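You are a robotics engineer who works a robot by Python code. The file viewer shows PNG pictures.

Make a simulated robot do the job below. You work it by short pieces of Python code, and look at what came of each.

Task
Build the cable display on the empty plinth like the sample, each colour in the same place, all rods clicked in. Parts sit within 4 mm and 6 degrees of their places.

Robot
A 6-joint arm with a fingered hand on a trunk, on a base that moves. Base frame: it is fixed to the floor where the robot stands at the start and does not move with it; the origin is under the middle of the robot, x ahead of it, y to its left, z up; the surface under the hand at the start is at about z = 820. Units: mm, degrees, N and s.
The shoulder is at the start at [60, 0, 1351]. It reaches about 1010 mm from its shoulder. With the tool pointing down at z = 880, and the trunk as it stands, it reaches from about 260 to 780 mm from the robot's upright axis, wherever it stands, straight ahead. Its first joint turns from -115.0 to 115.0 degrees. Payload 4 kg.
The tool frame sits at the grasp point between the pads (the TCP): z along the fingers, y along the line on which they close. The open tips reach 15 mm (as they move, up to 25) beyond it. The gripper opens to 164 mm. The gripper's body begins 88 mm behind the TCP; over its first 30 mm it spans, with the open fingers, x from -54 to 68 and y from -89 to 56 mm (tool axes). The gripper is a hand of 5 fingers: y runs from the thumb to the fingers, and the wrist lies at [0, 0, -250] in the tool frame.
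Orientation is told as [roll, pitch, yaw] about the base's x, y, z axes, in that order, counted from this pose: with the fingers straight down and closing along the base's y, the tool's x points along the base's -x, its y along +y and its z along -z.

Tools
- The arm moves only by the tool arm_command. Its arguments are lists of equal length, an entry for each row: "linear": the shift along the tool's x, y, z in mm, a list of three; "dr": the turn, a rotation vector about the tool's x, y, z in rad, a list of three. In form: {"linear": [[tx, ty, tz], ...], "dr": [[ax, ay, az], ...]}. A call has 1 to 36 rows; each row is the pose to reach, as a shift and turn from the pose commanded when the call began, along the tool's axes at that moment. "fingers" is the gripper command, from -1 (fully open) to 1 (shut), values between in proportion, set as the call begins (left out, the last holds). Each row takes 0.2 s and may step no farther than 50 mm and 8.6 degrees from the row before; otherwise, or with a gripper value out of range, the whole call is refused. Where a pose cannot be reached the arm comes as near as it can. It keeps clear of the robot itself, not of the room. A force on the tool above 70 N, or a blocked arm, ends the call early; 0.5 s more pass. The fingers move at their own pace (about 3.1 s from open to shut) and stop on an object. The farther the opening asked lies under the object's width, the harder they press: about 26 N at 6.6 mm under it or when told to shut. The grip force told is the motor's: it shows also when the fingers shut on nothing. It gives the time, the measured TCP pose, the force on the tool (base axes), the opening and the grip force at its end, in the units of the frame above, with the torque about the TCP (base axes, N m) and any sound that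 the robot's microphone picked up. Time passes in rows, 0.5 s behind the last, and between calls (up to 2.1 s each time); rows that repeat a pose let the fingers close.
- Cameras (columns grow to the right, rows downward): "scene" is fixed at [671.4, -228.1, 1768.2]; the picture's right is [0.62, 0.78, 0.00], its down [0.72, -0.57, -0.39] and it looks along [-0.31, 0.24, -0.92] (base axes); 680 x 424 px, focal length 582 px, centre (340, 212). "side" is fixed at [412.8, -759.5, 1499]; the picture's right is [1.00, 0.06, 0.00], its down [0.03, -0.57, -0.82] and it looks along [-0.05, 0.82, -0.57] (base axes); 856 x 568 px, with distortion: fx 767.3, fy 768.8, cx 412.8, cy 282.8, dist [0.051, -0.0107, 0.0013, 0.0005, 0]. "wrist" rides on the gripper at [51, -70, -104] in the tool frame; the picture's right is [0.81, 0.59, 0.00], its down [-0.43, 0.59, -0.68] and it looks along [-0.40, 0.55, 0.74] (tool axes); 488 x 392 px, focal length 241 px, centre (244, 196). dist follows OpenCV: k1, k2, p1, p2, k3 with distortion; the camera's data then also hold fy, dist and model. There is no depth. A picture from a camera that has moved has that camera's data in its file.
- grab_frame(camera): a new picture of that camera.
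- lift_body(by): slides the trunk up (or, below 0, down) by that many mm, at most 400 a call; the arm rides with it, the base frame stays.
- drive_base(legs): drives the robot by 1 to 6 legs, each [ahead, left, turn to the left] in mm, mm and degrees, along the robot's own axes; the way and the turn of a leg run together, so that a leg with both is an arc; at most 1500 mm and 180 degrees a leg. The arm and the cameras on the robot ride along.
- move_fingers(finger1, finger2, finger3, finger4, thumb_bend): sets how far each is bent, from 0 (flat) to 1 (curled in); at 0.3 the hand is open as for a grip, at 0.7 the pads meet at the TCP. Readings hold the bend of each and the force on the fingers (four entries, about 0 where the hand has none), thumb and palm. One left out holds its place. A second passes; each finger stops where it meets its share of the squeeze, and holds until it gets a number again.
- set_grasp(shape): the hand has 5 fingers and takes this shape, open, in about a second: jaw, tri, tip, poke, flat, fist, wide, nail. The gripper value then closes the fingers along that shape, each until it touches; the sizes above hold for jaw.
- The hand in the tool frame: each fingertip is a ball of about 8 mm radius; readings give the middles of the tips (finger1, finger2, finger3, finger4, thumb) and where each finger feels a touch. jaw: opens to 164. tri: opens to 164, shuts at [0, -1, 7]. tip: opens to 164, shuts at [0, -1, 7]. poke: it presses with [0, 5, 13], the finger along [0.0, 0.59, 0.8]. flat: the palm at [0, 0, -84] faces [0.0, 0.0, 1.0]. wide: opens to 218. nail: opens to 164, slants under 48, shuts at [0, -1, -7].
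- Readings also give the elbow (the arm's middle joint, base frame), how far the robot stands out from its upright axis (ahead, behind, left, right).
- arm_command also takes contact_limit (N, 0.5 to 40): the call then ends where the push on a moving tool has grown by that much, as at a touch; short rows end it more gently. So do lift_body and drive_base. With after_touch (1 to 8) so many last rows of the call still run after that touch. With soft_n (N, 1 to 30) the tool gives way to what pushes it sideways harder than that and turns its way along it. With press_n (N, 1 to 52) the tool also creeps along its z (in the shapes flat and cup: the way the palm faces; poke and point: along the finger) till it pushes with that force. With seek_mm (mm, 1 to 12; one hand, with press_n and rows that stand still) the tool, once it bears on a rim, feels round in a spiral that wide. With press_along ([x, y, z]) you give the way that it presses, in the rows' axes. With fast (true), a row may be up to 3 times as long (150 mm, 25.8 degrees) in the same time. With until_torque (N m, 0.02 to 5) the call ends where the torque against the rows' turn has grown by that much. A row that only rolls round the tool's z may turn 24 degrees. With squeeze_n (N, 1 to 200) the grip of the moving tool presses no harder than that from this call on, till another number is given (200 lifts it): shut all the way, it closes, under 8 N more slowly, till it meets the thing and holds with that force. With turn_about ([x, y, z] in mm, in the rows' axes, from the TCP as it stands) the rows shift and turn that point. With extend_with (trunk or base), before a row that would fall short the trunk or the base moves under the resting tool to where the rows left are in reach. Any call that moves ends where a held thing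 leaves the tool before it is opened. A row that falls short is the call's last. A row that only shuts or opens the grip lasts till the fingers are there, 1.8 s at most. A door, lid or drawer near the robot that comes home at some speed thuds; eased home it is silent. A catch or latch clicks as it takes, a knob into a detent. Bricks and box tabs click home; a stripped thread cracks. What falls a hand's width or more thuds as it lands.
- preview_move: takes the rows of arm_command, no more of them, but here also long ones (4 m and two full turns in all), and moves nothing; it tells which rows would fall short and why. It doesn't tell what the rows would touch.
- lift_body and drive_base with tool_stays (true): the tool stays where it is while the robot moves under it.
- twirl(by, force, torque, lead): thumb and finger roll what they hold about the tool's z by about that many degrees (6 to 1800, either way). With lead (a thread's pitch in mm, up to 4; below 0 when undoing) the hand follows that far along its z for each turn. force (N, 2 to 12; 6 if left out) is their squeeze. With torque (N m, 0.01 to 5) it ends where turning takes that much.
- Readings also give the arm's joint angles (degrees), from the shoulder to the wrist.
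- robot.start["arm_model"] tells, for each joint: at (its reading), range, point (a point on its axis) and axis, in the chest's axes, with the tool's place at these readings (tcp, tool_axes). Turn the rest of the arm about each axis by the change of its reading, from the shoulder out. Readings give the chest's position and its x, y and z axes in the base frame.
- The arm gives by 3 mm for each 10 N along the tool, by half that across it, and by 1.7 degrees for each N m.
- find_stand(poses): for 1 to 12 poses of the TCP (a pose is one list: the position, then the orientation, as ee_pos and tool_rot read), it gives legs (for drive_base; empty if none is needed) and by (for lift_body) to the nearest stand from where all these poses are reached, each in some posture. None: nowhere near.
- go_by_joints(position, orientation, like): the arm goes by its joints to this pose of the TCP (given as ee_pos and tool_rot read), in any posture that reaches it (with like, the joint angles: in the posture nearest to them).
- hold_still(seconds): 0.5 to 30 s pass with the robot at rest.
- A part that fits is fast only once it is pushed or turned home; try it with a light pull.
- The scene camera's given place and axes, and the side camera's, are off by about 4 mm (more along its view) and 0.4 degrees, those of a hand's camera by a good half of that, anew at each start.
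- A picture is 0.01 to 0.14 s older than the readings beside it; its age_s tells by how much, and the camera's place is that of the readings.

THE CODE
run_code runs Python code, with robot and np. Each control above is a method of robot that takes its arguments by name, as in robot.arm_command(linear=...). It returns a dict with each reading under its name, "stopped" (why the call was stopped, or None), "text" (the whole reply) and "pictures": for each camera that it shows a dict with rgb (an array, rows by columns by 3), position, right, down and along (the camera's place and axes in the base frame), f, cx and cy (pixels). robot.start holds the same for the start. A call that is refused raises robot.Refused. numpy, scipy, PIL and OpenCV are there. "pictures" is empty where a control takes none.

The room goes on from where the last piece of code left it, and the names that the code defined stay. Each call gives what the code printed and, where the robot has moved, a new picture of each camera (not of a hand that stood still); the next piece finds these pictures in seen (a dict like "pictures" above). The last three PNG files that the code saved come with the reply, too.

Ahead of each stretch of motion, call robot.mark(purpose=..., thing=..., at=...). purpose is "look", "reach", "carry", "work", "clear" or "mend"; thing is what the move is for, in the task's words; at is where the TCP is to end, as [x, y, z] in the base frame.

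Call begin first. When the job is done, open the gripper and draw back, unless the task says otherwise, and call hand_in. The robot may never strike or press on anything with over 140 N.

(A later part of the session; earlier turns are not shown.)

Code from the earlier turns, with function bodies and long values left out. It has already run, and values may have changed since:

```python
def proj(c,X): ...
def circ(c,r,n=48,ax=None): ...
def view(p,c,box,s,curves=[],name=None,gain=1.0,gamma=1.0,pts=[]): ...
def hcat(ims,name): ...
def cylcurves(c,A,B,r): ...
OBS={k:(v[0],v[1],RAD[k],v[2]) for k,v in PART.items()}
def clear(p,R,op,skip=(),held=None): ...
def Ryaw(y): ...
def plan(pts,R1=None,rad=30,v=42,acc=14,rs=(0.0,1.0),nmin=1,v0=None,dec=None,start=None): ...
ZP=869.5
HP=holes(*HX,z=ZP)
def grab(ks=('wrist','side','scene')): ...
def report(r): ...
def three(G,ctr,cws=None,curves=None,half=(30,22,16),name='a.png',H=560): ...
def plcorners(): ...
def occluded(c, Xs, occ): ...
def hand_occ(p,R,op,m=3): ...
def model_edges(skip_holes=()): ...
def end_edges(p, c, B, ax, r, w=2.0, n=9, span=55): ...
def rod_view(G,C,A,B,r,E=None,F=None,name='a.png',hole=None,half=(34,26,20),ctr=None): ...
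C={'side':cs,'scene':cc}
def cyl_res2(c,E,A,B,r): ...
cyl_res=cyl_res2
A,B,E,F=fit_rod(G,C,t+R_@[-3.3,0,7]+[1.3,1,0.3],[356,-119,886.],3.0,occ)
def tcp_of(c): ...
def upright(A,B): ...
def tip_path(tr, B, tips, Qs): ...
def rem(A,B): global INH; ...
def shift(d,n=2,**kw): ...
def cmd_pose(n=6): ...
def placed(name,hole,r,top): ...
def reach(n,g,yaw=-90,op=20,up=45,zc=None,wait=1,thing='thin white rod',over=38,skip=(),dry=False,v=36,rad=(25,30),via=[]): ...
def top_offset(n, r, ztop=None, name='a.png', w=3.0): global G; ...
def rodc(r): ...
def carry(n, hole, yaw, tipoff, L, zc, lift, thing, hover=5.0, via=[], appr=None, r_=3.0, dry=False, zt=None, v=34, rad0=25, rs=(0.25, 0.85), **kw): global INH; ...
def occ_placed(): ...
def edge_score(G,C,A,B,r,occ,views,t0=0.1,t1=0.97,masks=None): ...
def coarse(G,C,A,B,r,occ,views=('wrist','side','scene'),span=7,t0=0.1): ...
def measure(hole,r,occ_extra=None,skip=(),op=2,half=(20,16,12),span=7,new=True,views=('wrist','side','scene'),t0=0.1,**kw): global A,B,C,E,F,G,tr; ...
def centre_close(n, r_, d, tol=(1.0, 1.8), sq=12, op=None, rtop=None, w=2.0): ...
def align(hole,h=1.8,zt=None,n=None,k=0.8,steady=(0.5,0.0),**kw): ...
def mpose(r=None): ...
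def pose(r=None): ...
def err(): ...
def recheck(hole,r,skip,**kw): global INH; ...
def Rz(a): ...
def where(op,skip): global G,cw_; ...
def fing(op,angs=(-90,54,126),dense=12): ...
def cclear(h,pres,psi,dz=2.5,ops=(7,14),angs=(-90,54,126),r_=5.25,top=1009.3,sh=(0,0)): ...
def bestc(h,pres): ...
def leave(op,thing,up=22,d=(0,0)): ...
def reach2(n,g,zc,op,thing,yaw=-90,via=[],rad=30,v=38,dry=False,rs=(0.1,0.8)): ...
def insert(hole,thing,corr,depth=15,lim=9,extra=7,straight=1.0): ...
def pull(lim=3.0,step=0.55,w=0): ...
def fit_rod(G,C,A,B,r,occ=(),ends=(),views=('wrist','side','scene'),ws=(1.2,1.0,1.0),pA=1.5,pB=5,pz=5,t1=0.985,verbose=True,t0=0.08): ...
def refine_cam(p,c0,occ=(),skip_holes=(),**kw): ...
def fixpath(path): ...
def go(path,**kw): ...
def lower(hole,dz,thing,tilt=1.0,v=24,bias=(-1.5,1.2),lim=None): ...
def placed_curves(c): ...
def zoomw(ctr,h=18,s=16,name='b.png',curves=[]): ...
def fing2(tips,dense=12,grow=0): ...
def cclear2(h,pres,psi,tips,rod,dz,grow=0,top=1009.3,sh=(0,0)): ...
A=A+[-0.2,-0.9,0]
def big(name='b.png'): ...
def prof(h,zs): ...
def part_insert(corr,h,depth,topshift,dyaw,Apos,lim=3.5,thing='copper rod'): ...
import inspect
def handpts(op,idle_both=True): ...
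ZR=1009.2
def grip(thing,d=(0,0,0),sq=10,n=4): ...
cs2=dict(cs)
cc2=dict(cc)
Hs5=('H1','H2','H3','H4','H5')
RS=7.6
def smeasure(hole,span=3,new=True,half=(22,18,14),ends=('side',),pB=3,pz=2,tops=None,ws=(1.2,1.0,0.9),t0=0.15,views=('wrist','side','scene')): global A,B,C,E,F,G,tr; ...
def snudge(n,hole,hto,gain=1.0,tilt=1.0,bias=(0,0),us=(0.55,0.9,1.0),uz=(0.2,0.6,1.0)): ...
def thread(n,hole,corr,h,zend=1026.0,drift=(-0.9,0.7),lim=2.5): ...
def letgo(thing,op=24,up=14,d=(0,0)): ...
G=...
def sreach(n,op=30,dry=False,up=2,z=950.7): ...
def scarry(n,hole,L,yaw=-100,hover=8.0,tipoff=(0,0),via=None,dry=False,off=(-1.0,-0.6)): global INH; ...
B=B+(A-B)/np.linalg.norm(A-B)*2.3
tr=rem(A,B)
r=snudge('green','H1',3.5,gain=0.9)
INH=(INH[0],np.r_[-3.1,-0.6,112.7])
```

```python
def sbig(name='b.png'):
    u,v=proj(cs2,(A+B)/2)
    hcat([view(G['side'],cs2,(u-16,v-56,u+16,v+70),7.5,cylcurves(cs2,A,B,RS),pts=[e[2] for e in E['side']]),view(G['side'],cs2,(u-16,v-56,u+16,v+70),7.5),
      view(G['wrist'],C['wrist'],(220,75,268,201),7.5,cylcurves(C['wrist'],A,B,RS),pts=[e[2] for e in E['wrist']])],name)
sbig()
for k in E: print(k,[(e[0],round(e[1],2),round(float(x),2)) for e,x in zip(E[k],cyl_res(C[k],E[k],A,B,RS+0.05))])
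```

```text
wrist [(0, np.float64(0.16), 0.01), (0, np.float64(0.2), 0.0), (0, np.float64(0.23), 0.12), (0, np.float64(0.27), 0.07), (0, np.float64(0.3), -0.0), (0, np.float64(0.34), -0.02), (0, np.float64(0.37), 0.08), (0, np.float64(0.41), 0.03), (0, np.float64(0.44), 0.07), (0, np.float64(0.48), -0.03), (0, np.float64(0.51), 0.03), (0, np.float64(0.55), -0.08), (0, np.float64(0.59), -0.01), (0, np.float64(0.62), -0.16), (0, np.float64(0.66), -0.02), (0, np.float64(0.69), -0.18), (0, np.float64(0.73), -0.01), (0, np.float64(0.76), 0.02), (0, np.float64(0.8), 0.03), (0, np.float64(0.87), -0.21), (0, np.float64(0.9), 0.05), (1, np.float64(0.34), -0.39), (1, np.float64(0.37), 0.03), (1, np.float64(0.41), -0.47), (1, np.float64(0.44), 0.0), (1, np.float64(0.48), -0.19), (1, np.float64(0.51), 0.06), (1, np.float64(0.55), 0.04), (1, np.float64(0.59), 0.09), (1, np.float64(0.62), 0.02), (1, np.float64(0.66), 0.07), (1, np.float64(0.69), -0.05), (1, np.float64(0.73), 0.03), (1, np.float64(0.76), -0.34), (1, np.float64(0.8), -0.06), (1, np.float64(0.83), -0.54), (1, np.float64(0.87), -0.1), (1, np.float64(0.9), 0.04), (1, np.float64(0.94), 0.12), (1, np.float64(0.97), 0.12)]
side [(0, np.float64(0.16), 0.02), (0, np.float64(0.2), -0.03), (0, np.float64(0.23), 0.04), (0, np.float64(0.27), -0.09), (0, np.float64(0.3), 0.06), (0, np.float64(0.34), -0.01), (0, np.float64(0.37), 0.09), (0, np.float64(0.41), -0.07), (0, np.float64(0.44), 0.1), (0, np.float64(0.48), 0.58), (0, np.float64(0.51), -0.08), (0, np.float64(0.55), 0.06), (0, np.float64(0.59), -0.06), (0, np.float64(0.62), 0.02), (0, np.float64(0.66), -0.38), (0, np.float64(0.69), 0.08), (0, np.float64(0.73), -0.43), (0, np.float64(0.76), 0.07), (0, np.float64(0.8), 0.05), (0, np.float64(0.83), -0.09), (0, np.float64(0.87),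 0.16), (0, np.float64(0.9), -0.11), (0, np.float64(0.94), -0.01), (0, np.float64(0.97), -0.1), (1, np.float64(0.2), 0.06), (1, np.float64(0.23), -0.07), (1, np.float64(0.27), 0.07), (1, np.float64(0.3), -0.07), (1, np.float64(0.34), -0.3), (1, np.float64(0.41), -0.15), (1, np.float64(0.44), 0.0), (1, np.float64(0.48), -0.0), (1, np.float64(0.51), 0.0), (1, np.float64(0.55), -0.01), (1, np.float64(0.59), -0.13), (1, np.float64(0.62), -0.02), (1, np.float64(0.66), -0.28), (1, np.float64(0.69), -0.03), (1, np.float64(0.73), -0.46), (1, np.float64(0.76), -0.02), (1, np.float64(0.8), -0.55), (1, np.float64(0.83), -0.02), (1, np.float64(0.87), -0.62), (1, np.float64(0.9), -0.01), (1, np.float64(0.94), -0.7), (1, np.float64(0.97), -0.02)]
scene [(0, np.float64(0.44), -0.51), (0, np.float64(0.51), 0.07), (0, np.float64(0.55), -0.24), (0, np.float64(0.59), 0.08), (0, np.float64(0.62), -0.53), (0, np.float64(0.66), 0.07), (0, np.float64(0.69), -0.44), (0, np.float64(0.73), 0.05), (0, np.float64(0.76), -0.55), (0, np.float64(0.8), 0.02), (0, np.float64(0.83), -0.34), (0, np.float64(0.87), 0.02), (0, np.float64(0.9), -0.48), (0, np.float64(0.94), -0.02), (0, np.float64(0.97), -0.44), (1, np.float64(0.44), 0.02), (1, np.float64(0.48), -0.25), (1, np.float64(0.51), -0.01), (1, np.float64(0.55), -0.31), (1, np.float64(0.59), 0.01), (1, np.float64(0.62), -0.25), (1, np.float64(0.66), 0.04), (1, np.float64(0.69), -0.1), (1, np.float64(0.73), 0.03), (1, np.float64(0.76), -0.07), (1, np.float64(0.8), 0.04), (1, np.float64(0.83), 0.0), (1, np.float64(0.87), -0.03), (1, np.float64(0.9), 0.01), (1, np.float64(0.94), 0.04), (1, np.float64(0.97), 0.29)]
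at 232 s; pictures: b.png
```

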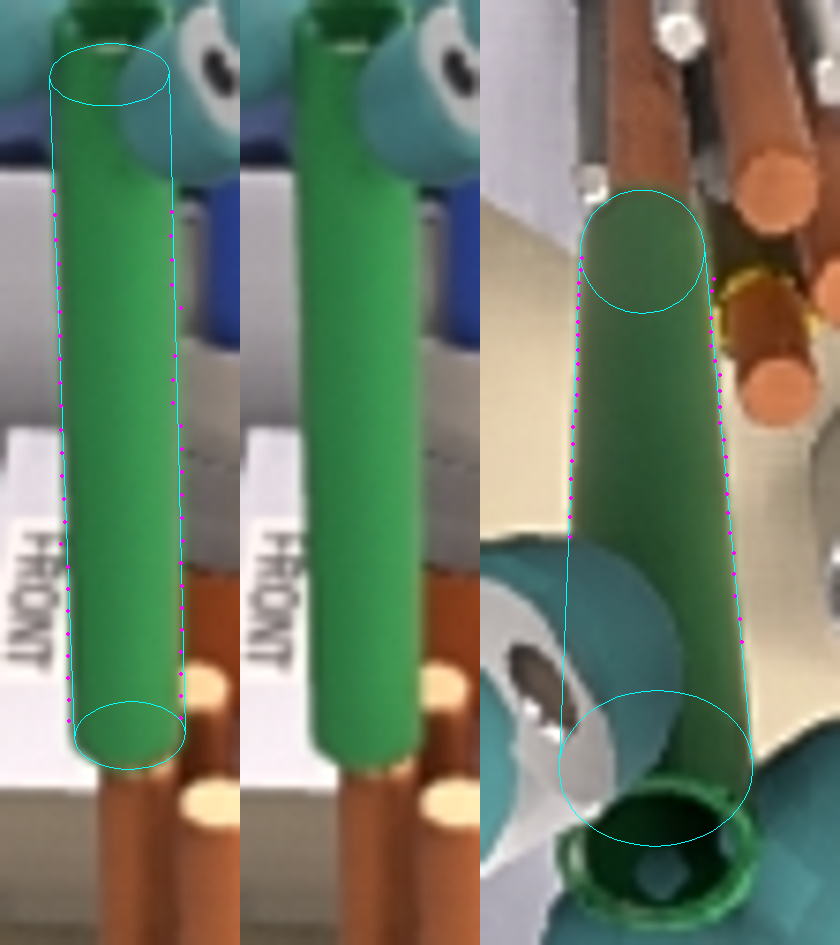

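```python
p,R=pose(); robot.mark(purpose="carry",thing="green sleeve",at=(p+[0.7,0.45,-1]).round(1).tolist())
r=go([(p+[0.7,0.45,-1.0],R)]); 
smeasure('H1',span=0,pB=3,pz=0.5,ends=(),ws=(1.3,1.1,1.0,0.9))
```

```text
t 232.1 | ee_pos [360.4, -132.6, 1125.0] | tool_rot [0.0, 1.7, -100.0] | ft_force [-0.5, -0.3, 0.5] | moment [0.0, 0.01, 0.02] | grip_width 10.6 | gripper_force 9.6 | finger forces [0.1, 6.3, 4.9, 0.1, 9.2, 0.0]  
   >> touch: [-, [5.0, 5.9, 7.4], [-4.4, 7.0, 6.6], -, [0.4, -7.2, 6.2]]
   >> joints allow a turn about the tool's z of: [190.0, -150.0]
coarse cam [ 2.3  0.9 -2.5] cam fix [-0.29  0.18  1.19 -0.01 -0.    0.01] n 74 med 0.1
H2 [-0.04  0.42] 4.91 H3 [-0.21  0.67] 4.96 H4 [-0.3   0.65] 4.98 
rod A [ 361.88 -133.41 1116.82] B [ 361.58 -131.76 1011.09] {'wrist': (40, 0.06), 'side': (44, 0.05), 'scene': (33, 0.03)}
in hand [-1.46  0.49  6.97] [ -3.05  -0.16 112.7 ] tcp [ 361.61 -132.09 1123.83] [  0.04   1.72 -99.95]
end-rod [-0.12  0.31  1.89] lean [ 0.17 -0.89]
at 232 s; pictures: scene, wrist, side, a.png
```

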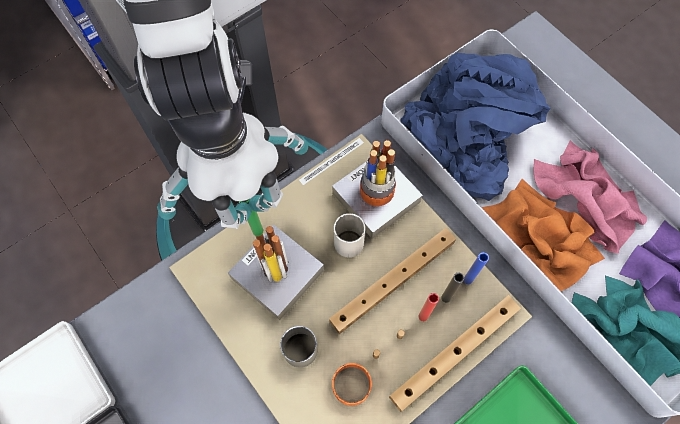

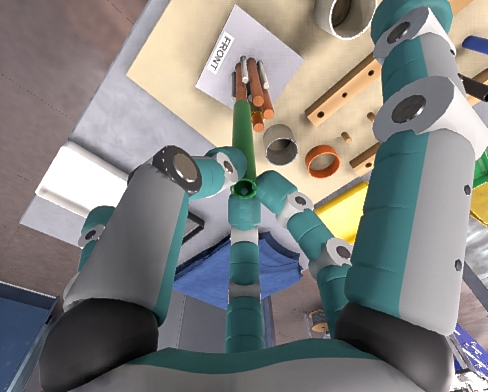

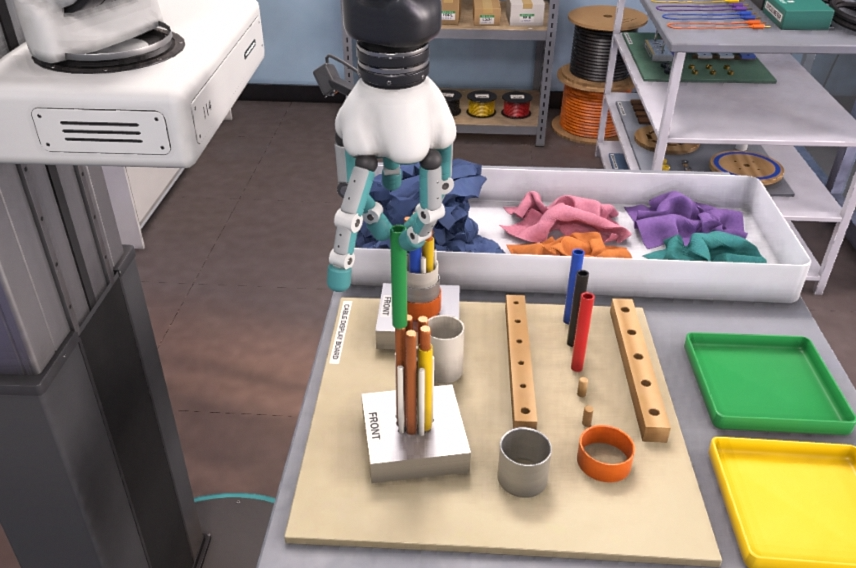

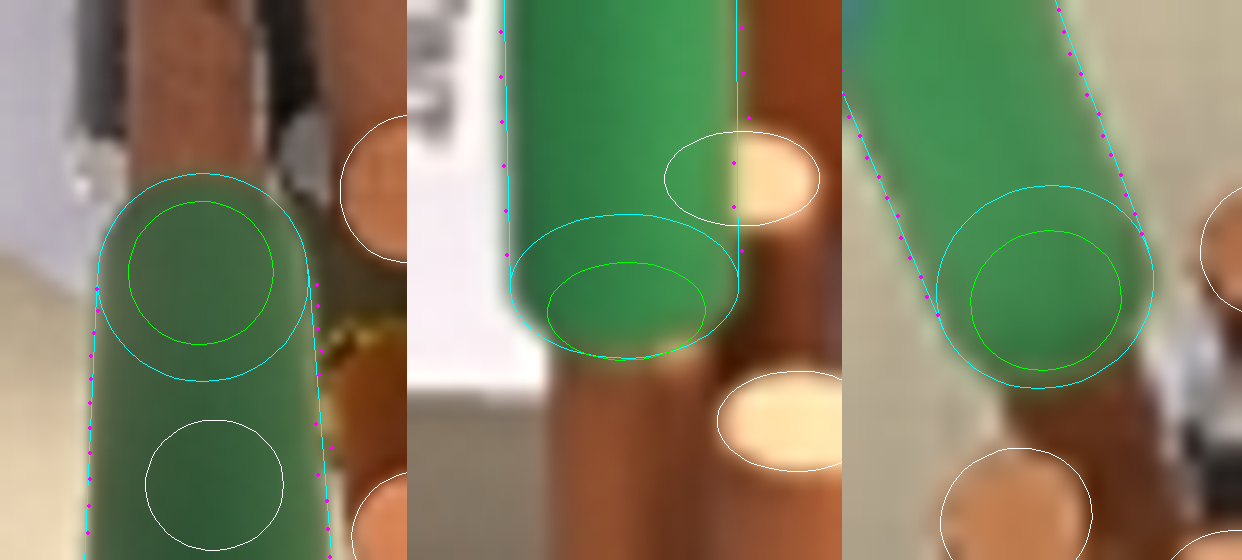

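```python
r=thread('green','H1',(0.05,-0.1),2.2,drift=(0.2,1.4),lim=3.5)
t,R_=where(12,tuple(HP)); print(t+R_@[-0.45,-0.8,7]-HP['H1'])
```

```text
t 236.9 | ee_pos [361.2, -130.8, 1027.6] | tool_rot [0.0, 1.7, -100.0] | ft_force [-0.3, 0.0, 0.3] | moment [-0.01, 0.03, -0.04] | grip_width 10.8 | gripper_force 6.9 | finger forces [0.1, 4.1, 4.0, 0.1, 6.7, 0.0]  
   >> touch: [-, [3.9, 5.3, 6.5], [-4.8, 6.9, 6.1], -, [-0.7, -8.0, 7.6]]
   >> joints allow a turn about the tool's z of: [190.0, -150.0]
went 98.3 of 97.8
coarse cam [ 1.6  0.2 -1. ] cam fix [-0.17  0.01 -0.06 -0.01  0.02 -0.05] n 76 med 0.07
true [ 362.04 -130.08 1027.12] [  0.02   1.77 -99.92]
cmd [ 361.07 -131.16 1027.42] meas-cmd [0.13 0.36 0.18]
[ -0.48   1.9  150.61]
at 237 s; pictures: scene, wrist, side
```

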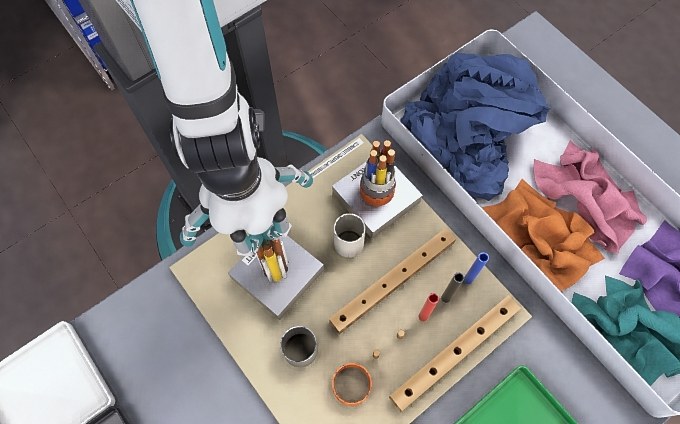

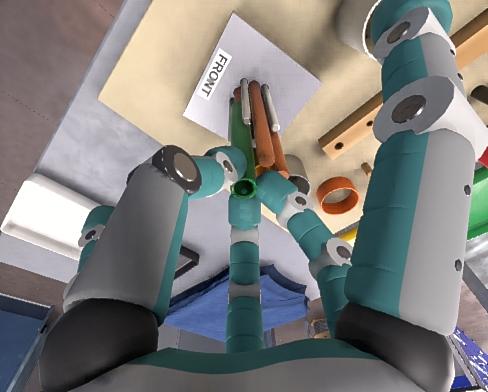

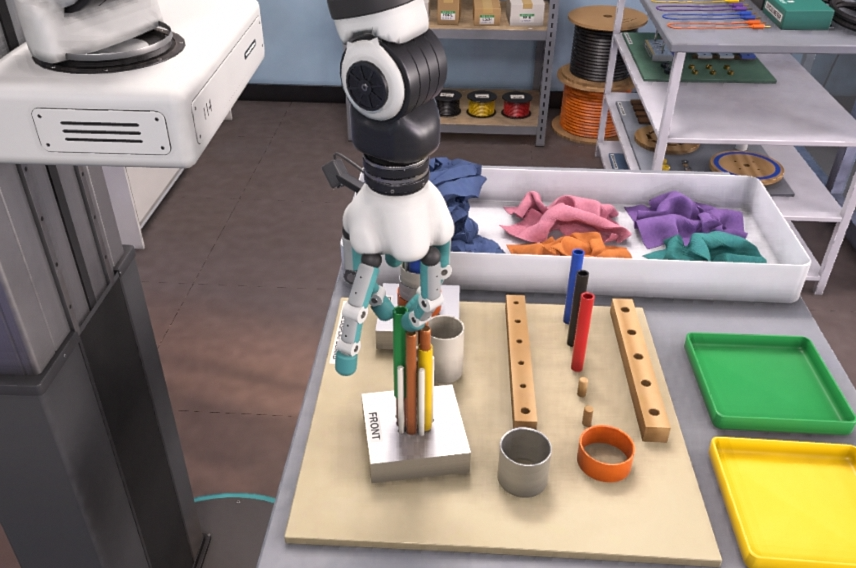

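```python
r=letgo("green sleeve",op=24,up=13,d=(3,2))
placed('green','H1',7.6,985)
o=sreach('red')
def bundle(name='b.png'):
    G=grab(('side','scene'))
    u,v=proj(cs2,np.r_[HP['h0'][:2],940]); cu=[circ(np.r_[HP[h][:2],ZP+115.5],7.6) for h in Hs5]
    u2,v2=proj(cc2,np.r_[HP['h0'][:2],940])
    hcat([view(G['side'],cs2,(u-35,v-75,u+35,v+65),6,cu),view(G['side'],cs2,(u-35,v-75,u+35,v+65),6),view(G['scene'],cc2,(u2-30,v2-42,u2+30,v2+42),10)],name)
bundle()
```

```text
t 238.9 | ee_pos [364.5, -129.1, 1041.1] | tool_rot [0.0, 1.7, -100.0] | ft_force [-0.9, -0.1, -0.2] | moment [-0.02, 0.04, -0.01] | grip_width 24.0 | gripper_force 0.0 | finger forces [0.1, 0.1, 0.0, 0.0, 0.1, 0.1]  
   >> joints allow a turn about the tool's z of: [190.0, -150.0]
13 [(11.9, 'c5'), (13.2, 'c3'), (23.0, 'c4'), (21.4, 'c5'), (40.8, 'c5'), (67.1, 'c5'), (73.0, 'black'), (54.3, 'black'), (37.3, 'blue'), (20.6, 'blue'), (13.2, 'blue'), (12.2, 'blue'), (12.2, 'blue')]
end error [ 0.07 -0.22  0.01]
t 241.8 | ee_pos [579.7, 13.4, 950.9] | tool_rot [-0.1, -0.1, -90.0] | ft_force [-0.2, 0.5, -0.5] | moment [-0.04, -0.02, 0.03] | grip_width 30.5 | gripper_force 0.1 | finger forces [0.0, 0.0, 0.0, 0.0, 0.1, 0.1]  
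   >> joints allow a turn about the tool's z of: [170.0, -170.0]
cmd [579.    11.95 950.91] meas-cmd [ 0.7   1.45 -0.01]
top at [580.08  12.98 951.4 ] r 6.95 tcp [579.    13.07 951.46] offset (base) [ 1.07 -0.09 -0.06]
at 242 s; pictures: scene, wrist, side, a.png, b.png
```

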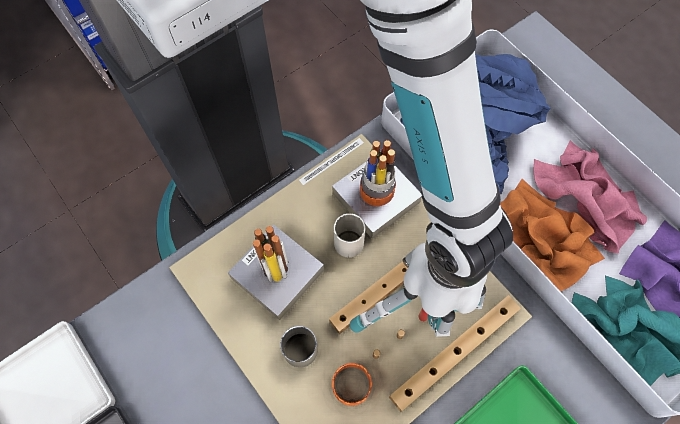

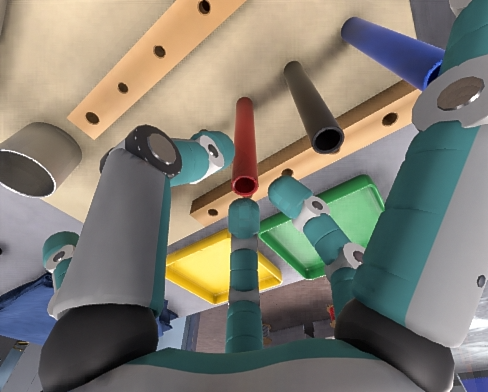

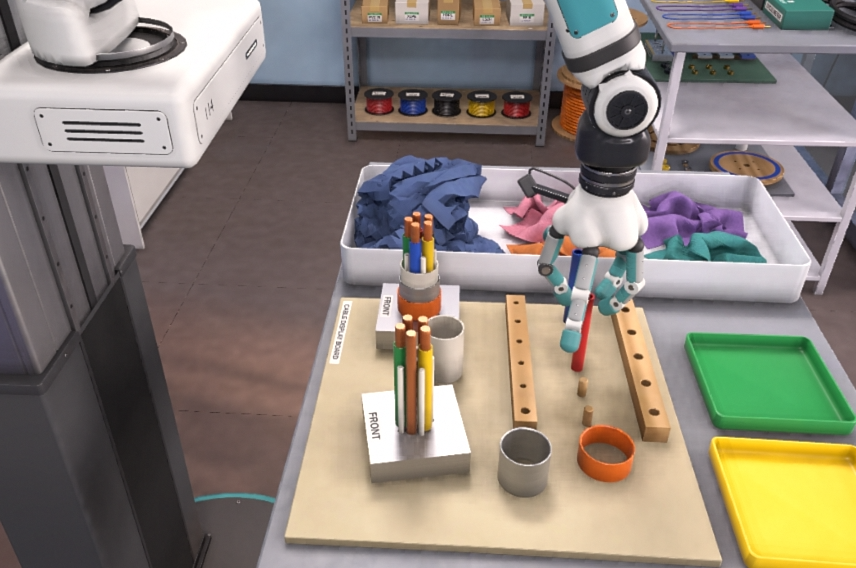

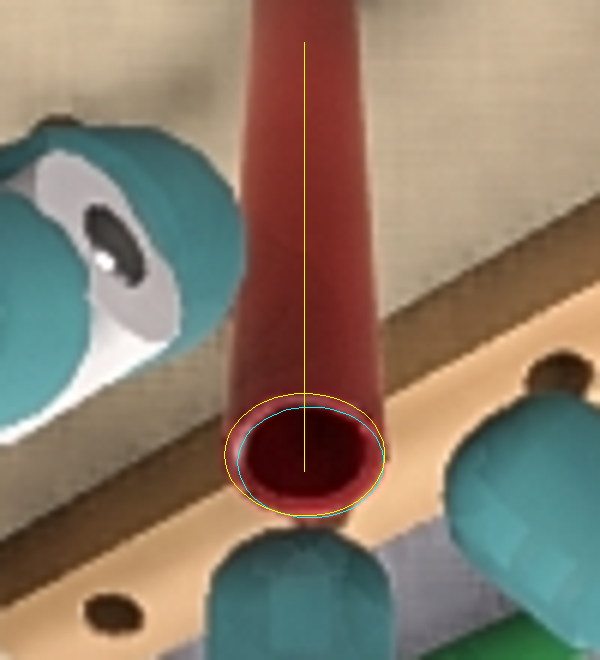

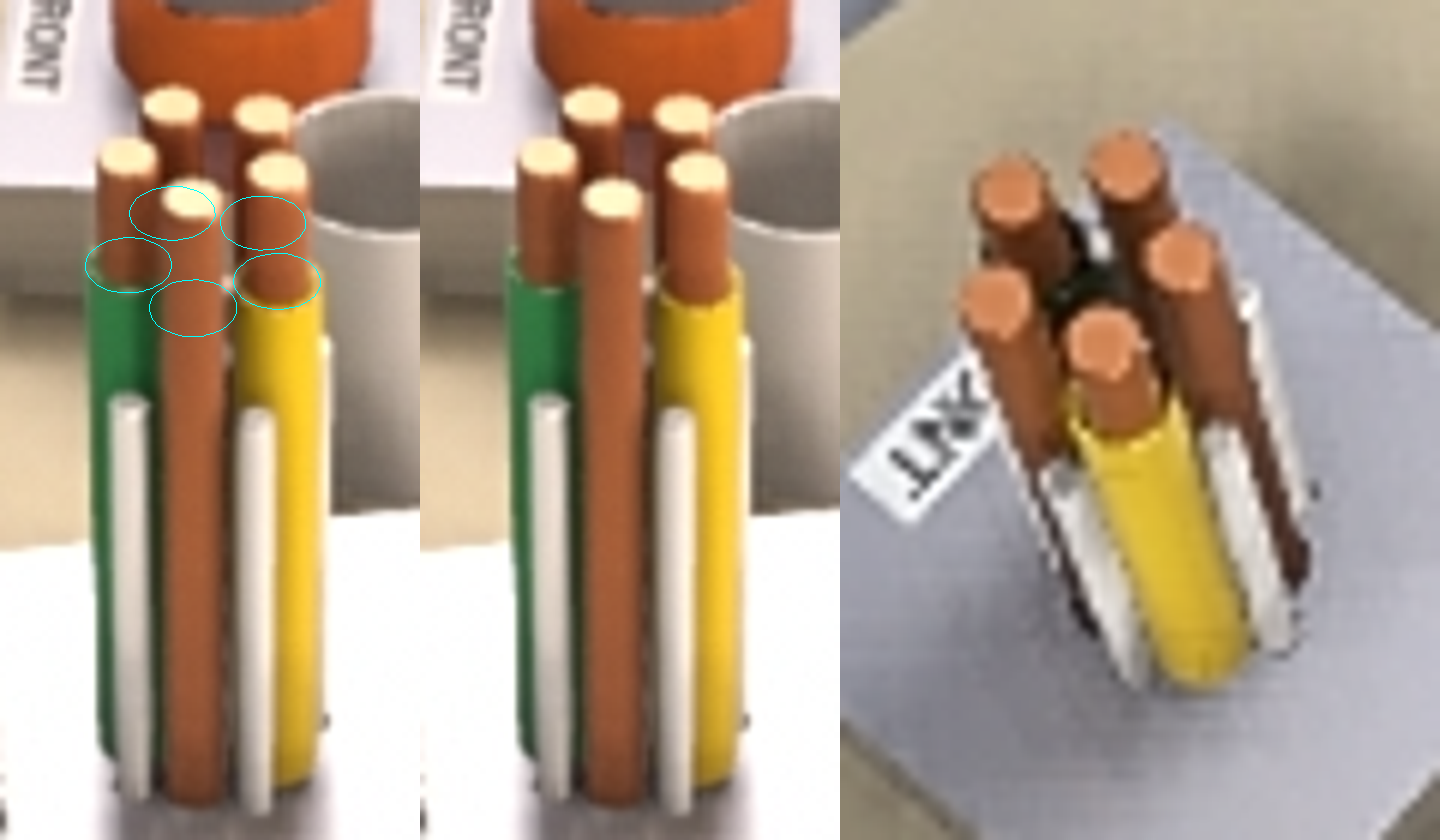

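```python
def scarry(n,hole,inh=((-0.5,-0.8,7.0),(-3.2,-0.9,113.0)),yaw=-100,hover=8.5,via=None,dry=False,off=(-1.6,-0.7)):
    global INH
    p,R=pose(); R1=Ryaw(yaw); OBS.pop(n,None)
    INH=(np.array(inh[0]),np.array(inh[1])); tt=INH[1]; L=tt[2]
    R1=upright(R1@INH[0],R1@INH[1]).as_matrix()@R1
    tgt=np.r_[HP[hole][:2],ZR+hover]-R1@tt+[off[0],off[1],0]
    d=(p-tgt)[:2]; d/=np.linalg.norm(d); zc=tgt[2]+16
    pts=[[p[0],p[1],p[2]+72]]+(via or [])+[[tgt[0]+72*d[0],tgt[1]+72*d[1],zc],[tgt[0],tgt[1],zc],tgt]
    path=plan(pts,R1,rad=[42]+[50]*len(via or [])+[40,14],v=34,acc=9,dec=5,rs=(0.25,0.85))
    print('rows',len(path),'clear',[clear(a_,b_,12,held=(L+7.6,7.6),skip=[k for k in OBS if k.startswith('rk')]+['plinth']) for a_,b_ in path])
    if dry: return
    robot.mark(purpose="carry",thing=n+" sleeve",at=np.round(tgt,1).tolist())
    r=go(path); err(); return r
r=grip("red sleeve",(0.6,0.2,-0.2))
if sum(t is not None for t in r['touch'])==3 and r['grip_width']>9:
    r=scarry('red','H2')
    smeasure('H2',ends=(),pz=0.5)
```

```text
t 243.7 | ee_pos [580.3, 12.3, 950.0] | tool_rot [0.0, -0.1, -90.0] | ft_force [0.4, 0.6, 0.0] | moment [0.02, 0.01, 0.02] | grip_width 12.3 | gripper_force 10.3 | finger forces [0.0, 5.8, 5.7, 0.0, 9.3, 0.1]  
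   >> mean force: [0.08, 0.04, 0.18]
   >> touch: [-, [4.6, 6.7, 6.4], [-4.1, 6.1, 6.1], -, [-0.1, -7.2, 6.1]]
   >> joints allow a turn about the tool's z of: [170.0, -170.0]
rows 16 clear [(2.1, 'mat'), (16.0, 'blue'), (33.4, 'blue'), (42.0, 'black'), (58.7, 'black'), (81.2, 'black'), (94.2, 'c5'), (90.9, 'c5'), (83.3, 'c4'), (58.6, 'c4'), (38.1, 'c4'), (23.4, 'c4'), (17.9, 'c4'), (12.8, 'c3'), (4.9, 'c3'), (0.9, 'c3')]
end error [-0.18  0.22 -0.33]
t 247.3 | ee_pos [367.3, -119.0, 1130.6] | tool_rot [-0.1, 1.4, -99.8] | ft_force [0.1, 1.2, 0.2] | moment [-0.02, -0.03, 0.01] | grip_width 12.3 | gripper_force 10.1 | finger forces [0.0, 5.7, 5.7, 0.1, 9.2, 0.0]  
   >> touch: [-, [4.7, 7.4, 6.7], [-3.8, 5.5, 5.6], -, [-0.5, -7.2, 6.1]]
   >> joints allow a turn about the tool's z of: [180.0, -150.0]
cmd [ 367.08 -118.08 1130.96] meas-cmd [ 0.22 -0.92 -0.36]
coarse cam [ 2.3  3.  -2.5] cam fix [ 0.12 -0.05 -0.35  0.    0.   -0.02] n 78 med 0.08
H3 [0.3  1.03] 4.66 
coarse [ 369.68 -119.06 1122.09] [ 366.74 -115.86 1016.05]
rod A [ 369.35 -118.23 1122.09] B [ 366.85 -116.24 1016.05] {'wrist': (42, 0.08), 'side': (42, 0.06), 'scene': (32, 0.05)}
in hand [-0.16  0.94  7.  ] [ -1.17  -1.65 113.05] tcp [ 368.43 -118.08 1129.1 ] [ -0.12   1.37 -99.85]
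end-rod [-1.64  0.98  6.85] lean [ 1.35 -1.07]
at 247 s; pictures: scene, wrist, side, a.png
```

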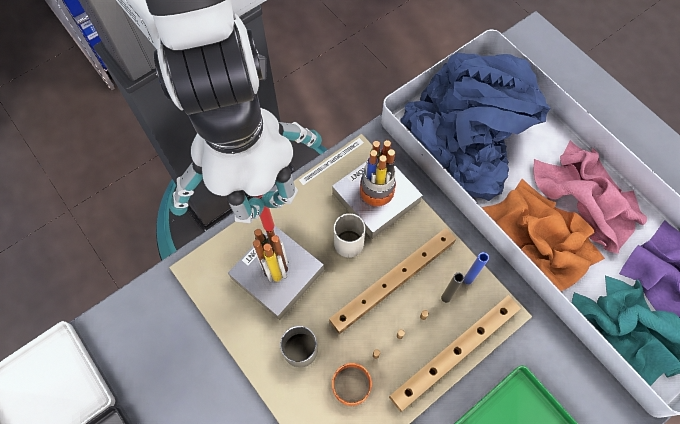

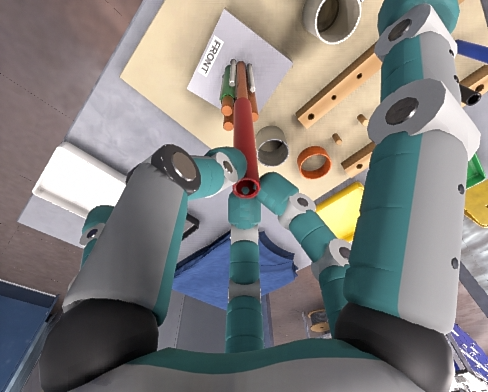

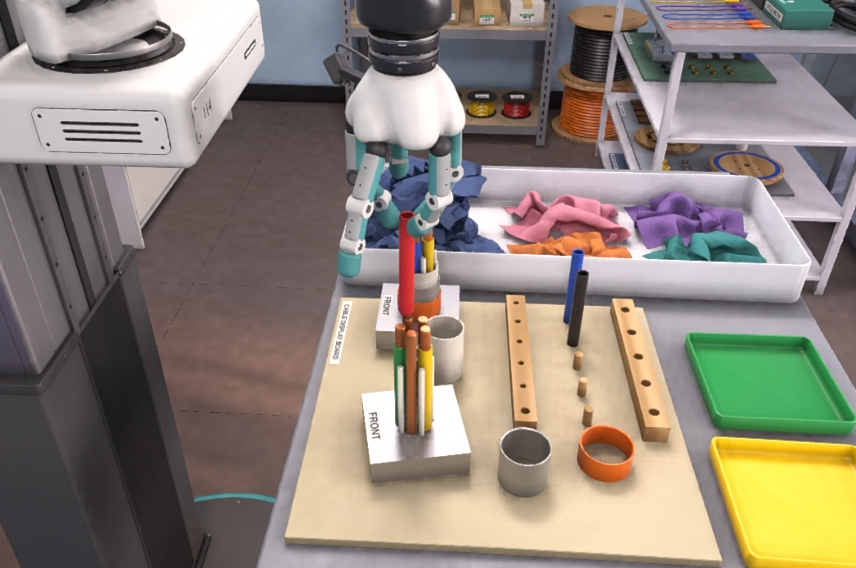

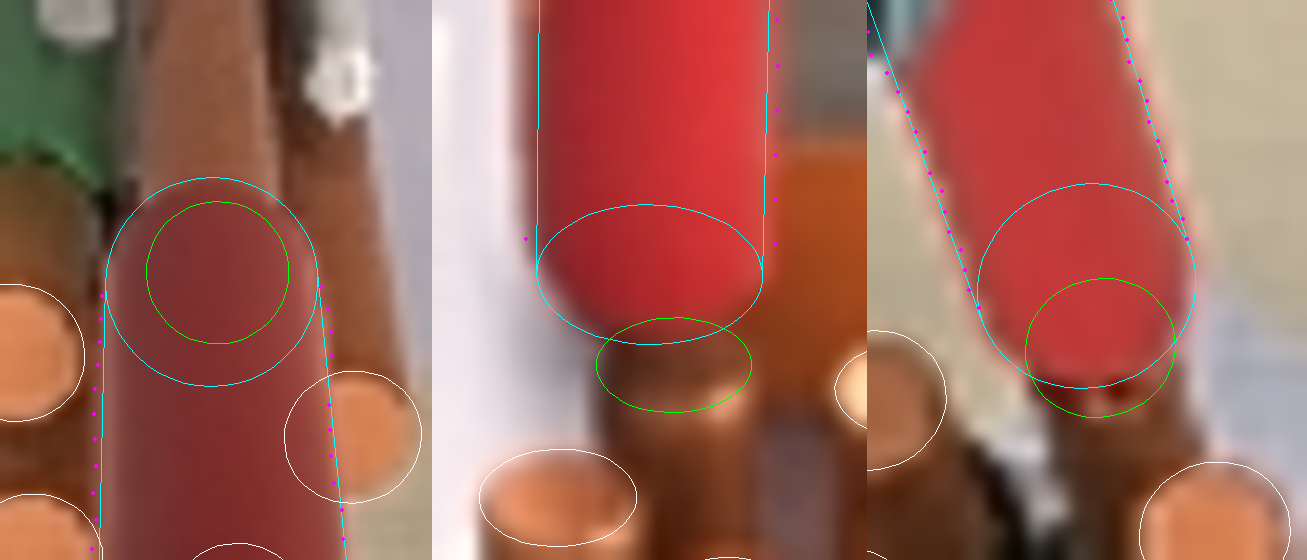

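```python
src=inspect.getsource(smeasure).replace("if ds: cw=dict(cw); cw['C']=cw['C']-np.median(ds,0)","ds=ds+[np.array([0,0.45,0])]*2; cw=dict(cw); cw['C']=cw['C']-np.median(ds,0)")
exec(src)
smeasure('H2',span=0,pB=3,pz=0.5,ends=(),new=False,ws=(1.3,1.1,1.0,0.9))
r=snudge('red','H2',3.3,gain=0.8)
smeasure('H2',span=0,pB=3,pz=0.5,ends=(),ws=(1.3,1.1,1.0,0.9))
```

```text
coarse cam [ 2.3  3.  -2.5] cam fix [ 0.12 -0.05 -0.35  0.    0.   -0.02] n 78 med 0.08
H3 [0.3  1.03] 4.66 
rod A [ 369.06 -116.67 1122.09] B [ 367.39 -116.64 1016.05] {'wrist': (39, 0.06), 'side': (40, 0.06), 'scene': (31, 0.07)}
in hand [0.69 0.2  7.03] [ -2.1   -1.25 113.03] tcp [ 368.74 -117.49 1129.1 ] [ -0.12   1.37 -99.85]
end-rod [-1.1   0.58  6.85] lean [ 0.91 -0.02]
t 248.2 | ee_pos [365.2, -117.2, 1127.3] | tool_rot [1.0, 1.8, -99.7] | ft_force [-0.5, 0.1, -0.5] | moment [-0.02, 0.0, 0.0] | grip_width 12.3 | gripper_force 9.9 | finger forces [0.0, 5.7, 5.7, 0.0, 9.3, 0.0]  
   >> touch: [-, [5.4, 7.4, 6.1], [-4.4, 6.0, 5.4], -, [0.0, -6.7, 6.2]]
   >> joints allow a turn about the tool's z of: [180.0, -150.0]
cmd [ 366.33 -118.53 1127.53] meas-cmd [-1.13  1.33 -0.23]
coarse cam [ 0.9  0.2 -2.5] cam fix [-0.14 -0.1  -0.59 -0.02 -0.    0.  ] n 78 med 0.07
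H1 [0.15 0.33] 4.91 H5 [-0.09  0.19] 4.93 
rod A [ 368.59 -117.87 1119.51] B [ 368.74 -115.8  1013.46] {'wrist': (42, 0.07), 'side': (42, 0.08), 'scene': (32, 0.04)}
in hand [-0.1   0.64  7.01] [ -1.41  -1.59 113.04] tcp [ 367.8  -117.86 1126.5 ] [  1.1    1.83 -99.82]
end-rod [0.25 1.41 4.26] lean [-0.09 -1.12]
at 248 s; pictures: scene, wrist, side, a.png
```

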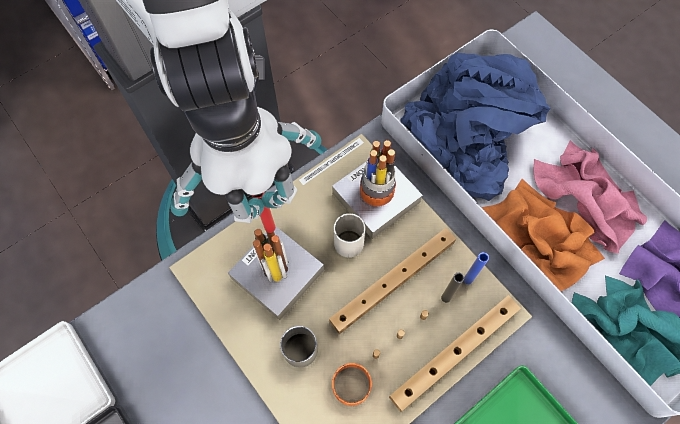

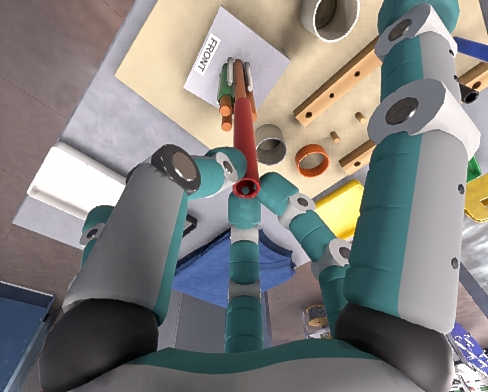

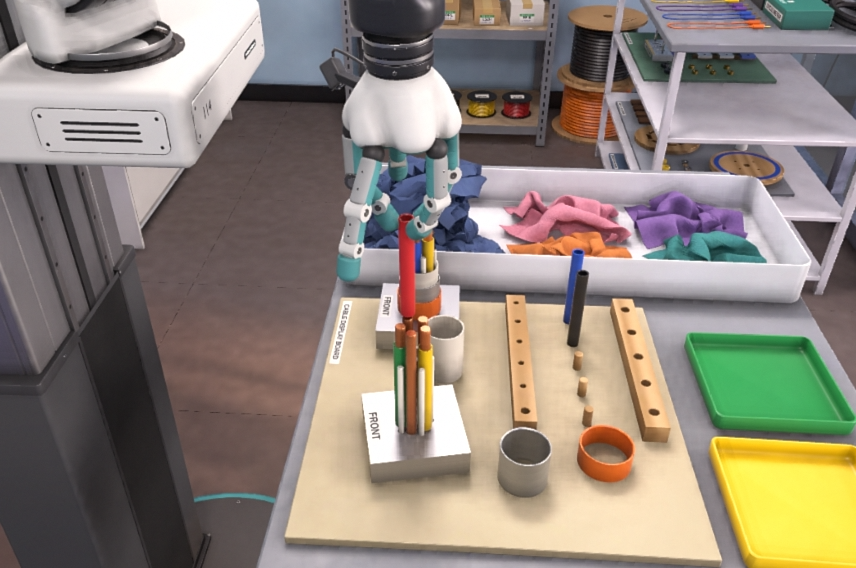

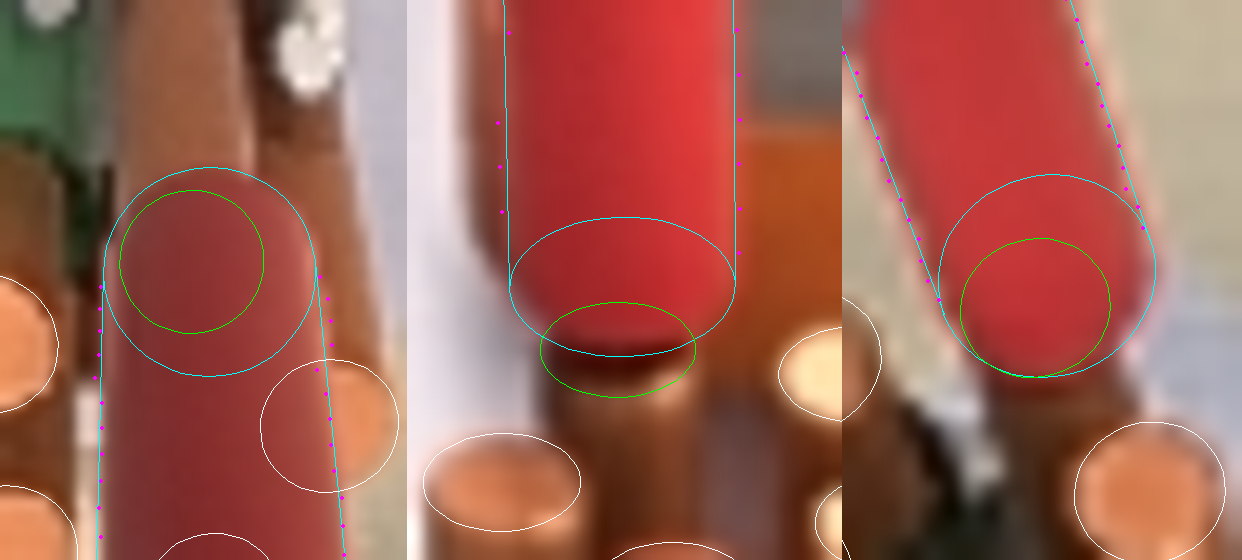

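```python
def fine(n,hole,d):
    p,R=pose(); d=np.array(d,float); robot.mark(purpose="carry",thing=n+" sleeve",at=(p+d).round(1).tolist())
    r=go([(p+d,R)]); smeasure(hole,span=0,pB=3,pz=0.5,ends=(),ws=(1.3,1.1,1.0,0.9))
fine('red','H2',(-0.15,-1.0,-2.0))
```

```text
t 248.9 | ee_pos [364.3, -118.6, 1124.7] | tool_rot [1.1, 1.8, -99.7] | ft_force [0.5, -0.1, -0.2] | moment [-0.01, -0.01, 0.0] | grip_width 12.3 | gripper_force 9.1 | finger forces [0.0, 5.7, 5.8, 0.1, 9.2, 0.1]  
   >> touch: [-, [5.8, 6.5, 5.4], [-3.5, 6.4, 6.1], -, [0.1, -7.3, 6.1]]
   >> joints allow a turn about the tool's z of: [190.0, -150.0]
coarse cam [ 0.9  3.  -2.5] cam fix [ 0.17 -0.1  -0.21  0.01 -0.02 -0.02] n 78 med 0.08
H1 [0.09 0.71] 5.05 
rod A [ 367.63 -118.14 1116.96] B [ 368.85 -117.36 1010.92] {'wrist': (38, 0.09), 'side': (43, 0.06), 'scene': (32, 0.04)}
in hand [0.08 0.55 7.01] [ -2.07  -0.65 113.04] tcp [ 366.89 -118.31 1123.96] [  1.23   1.69 -99.83]
end-rod [ 0.36 -0.14  1.72] lean [-0.66 -0.42]
at 249 s; pictures: scene, wrist, side, a.png
```

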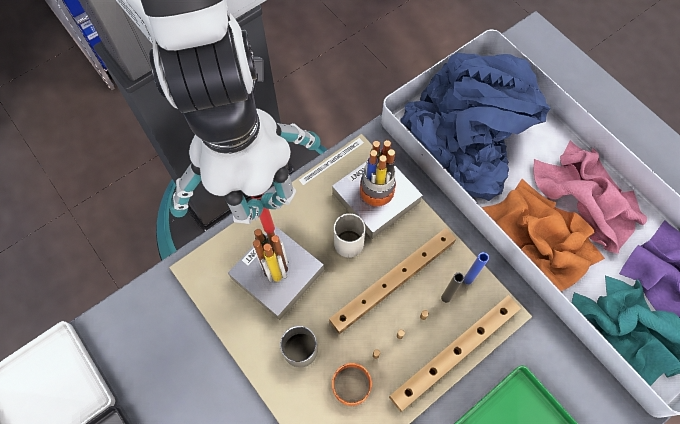

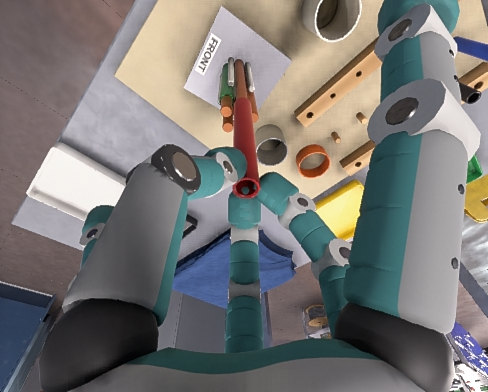

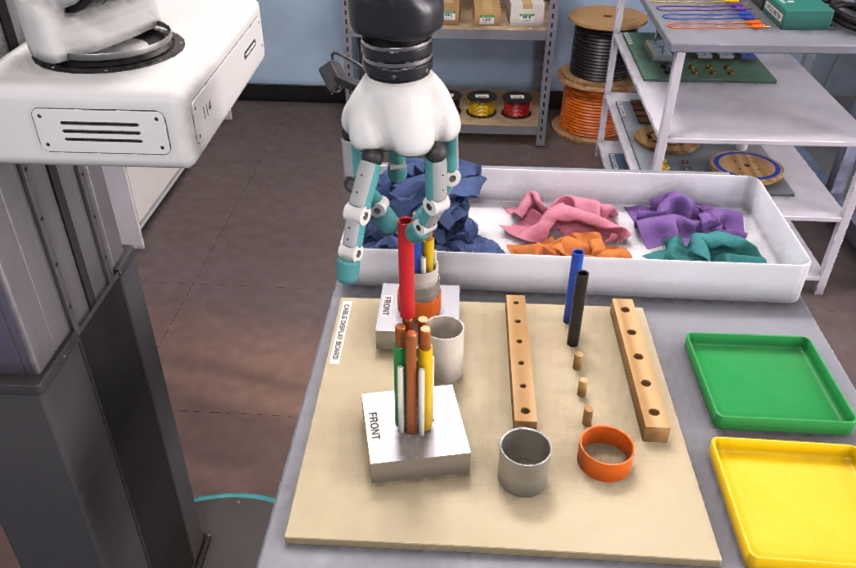

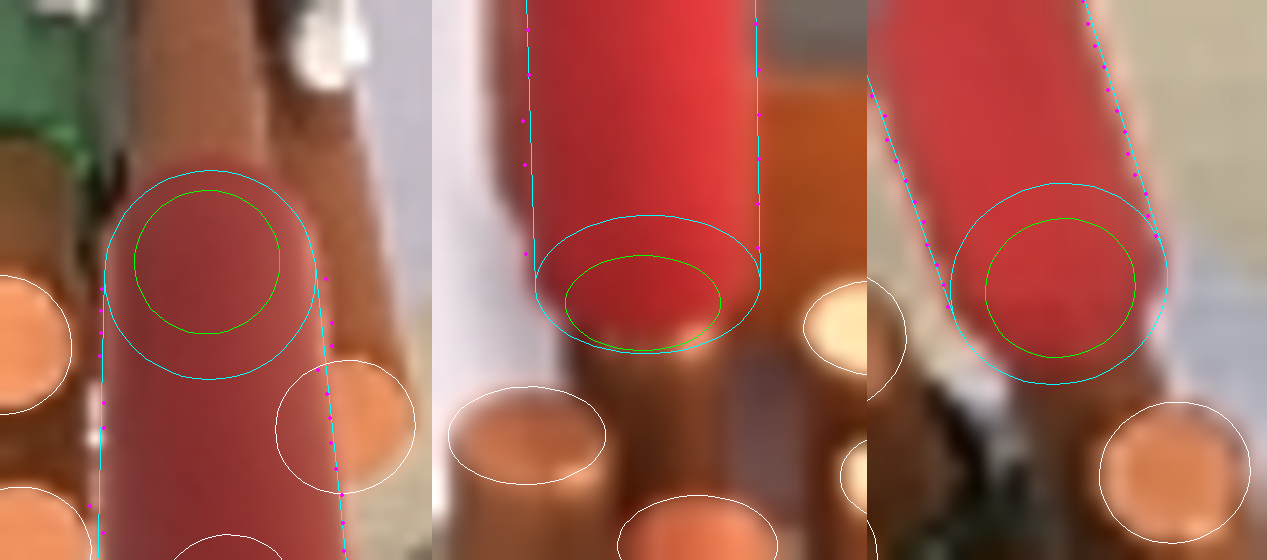

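```python
def thread(n,hole,corr,h,top=(0,0),zend=1026.0,drift=(-0.3,0),lim=3.5):
    p,R=pose(); D=tr[2]-zend; e=np.array(corr,float)
    zs=[0.45*h,h+0.3,h+2.5,h+6]+list(np.linspace(h+6,D-3,7)[1:])+[D]
    path=[(p+np.r_[e+np.array(top)*np.clip((z-h-2.5)/15,0,1)+np.array(drift)*max(0,z-h-3)/100,-z],R) for z in zs]
    robot.mark(purpose="carry",thing=n+" sleeve",at=path[-1][0].round(1).tolist())
    r=go(path,contact_limit=lim); print('went',round(p[2]-pose()[0][2],1),'of',round(D,1)); return r
r=thread('red','H2',(-0.05,0.0),2.2,top=(0.5,1.0))
t,R_=where(12,tuple(HP)); print(t+R_@INH[0]-HP['H2'])
```

```text
t 253.9 | ee_pos [367.3, -118.0, 1033.1] | tool_rot [1.0, 1.8, -99.7] | ft_force [0.0, 1.4, -0.6] | moment [0.01, 0.04, -0.01] | grip_width 12.8 | gripper_force 9.2 | finger forces [0.0, 6.2, 4.7, 0.1, 9.1, 0.0] | STOP stopped in row 11: the force on the tool changed by as much as was asked; the commanded pose now lies on the row's line, as far along as the tool got
   >> touch: [-, [5.1, 7.2, 6.0], [-5.6, 5.6, 5.9], -, [0.0, -6.8, 6.5]]
   >> joints allow a turn about the tool's z of: [190.0, -150.0]
   >> stopped in row 11: the force on the tool changed by as much as was asked; the commanded pose now lies on the row's line, as far along as the tool got
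went 92.3 of 98.0
coarse cam [3.  1.6 0.5] cam fix [ 0.19 -0.3  -1.3   0.   -0.01 -0.02] n 77 med 0.09
true [ 368.45 -117.9  1032.29] [  1.13   1.62 -99.79]
cmd [ 365.91 -118.77 1033.25] meas-cmd [ 1.39  0.77 -0.15]
[  0.68  -0.52 155.8 ]
at 254 s; pictures: scene, wrist, side
```

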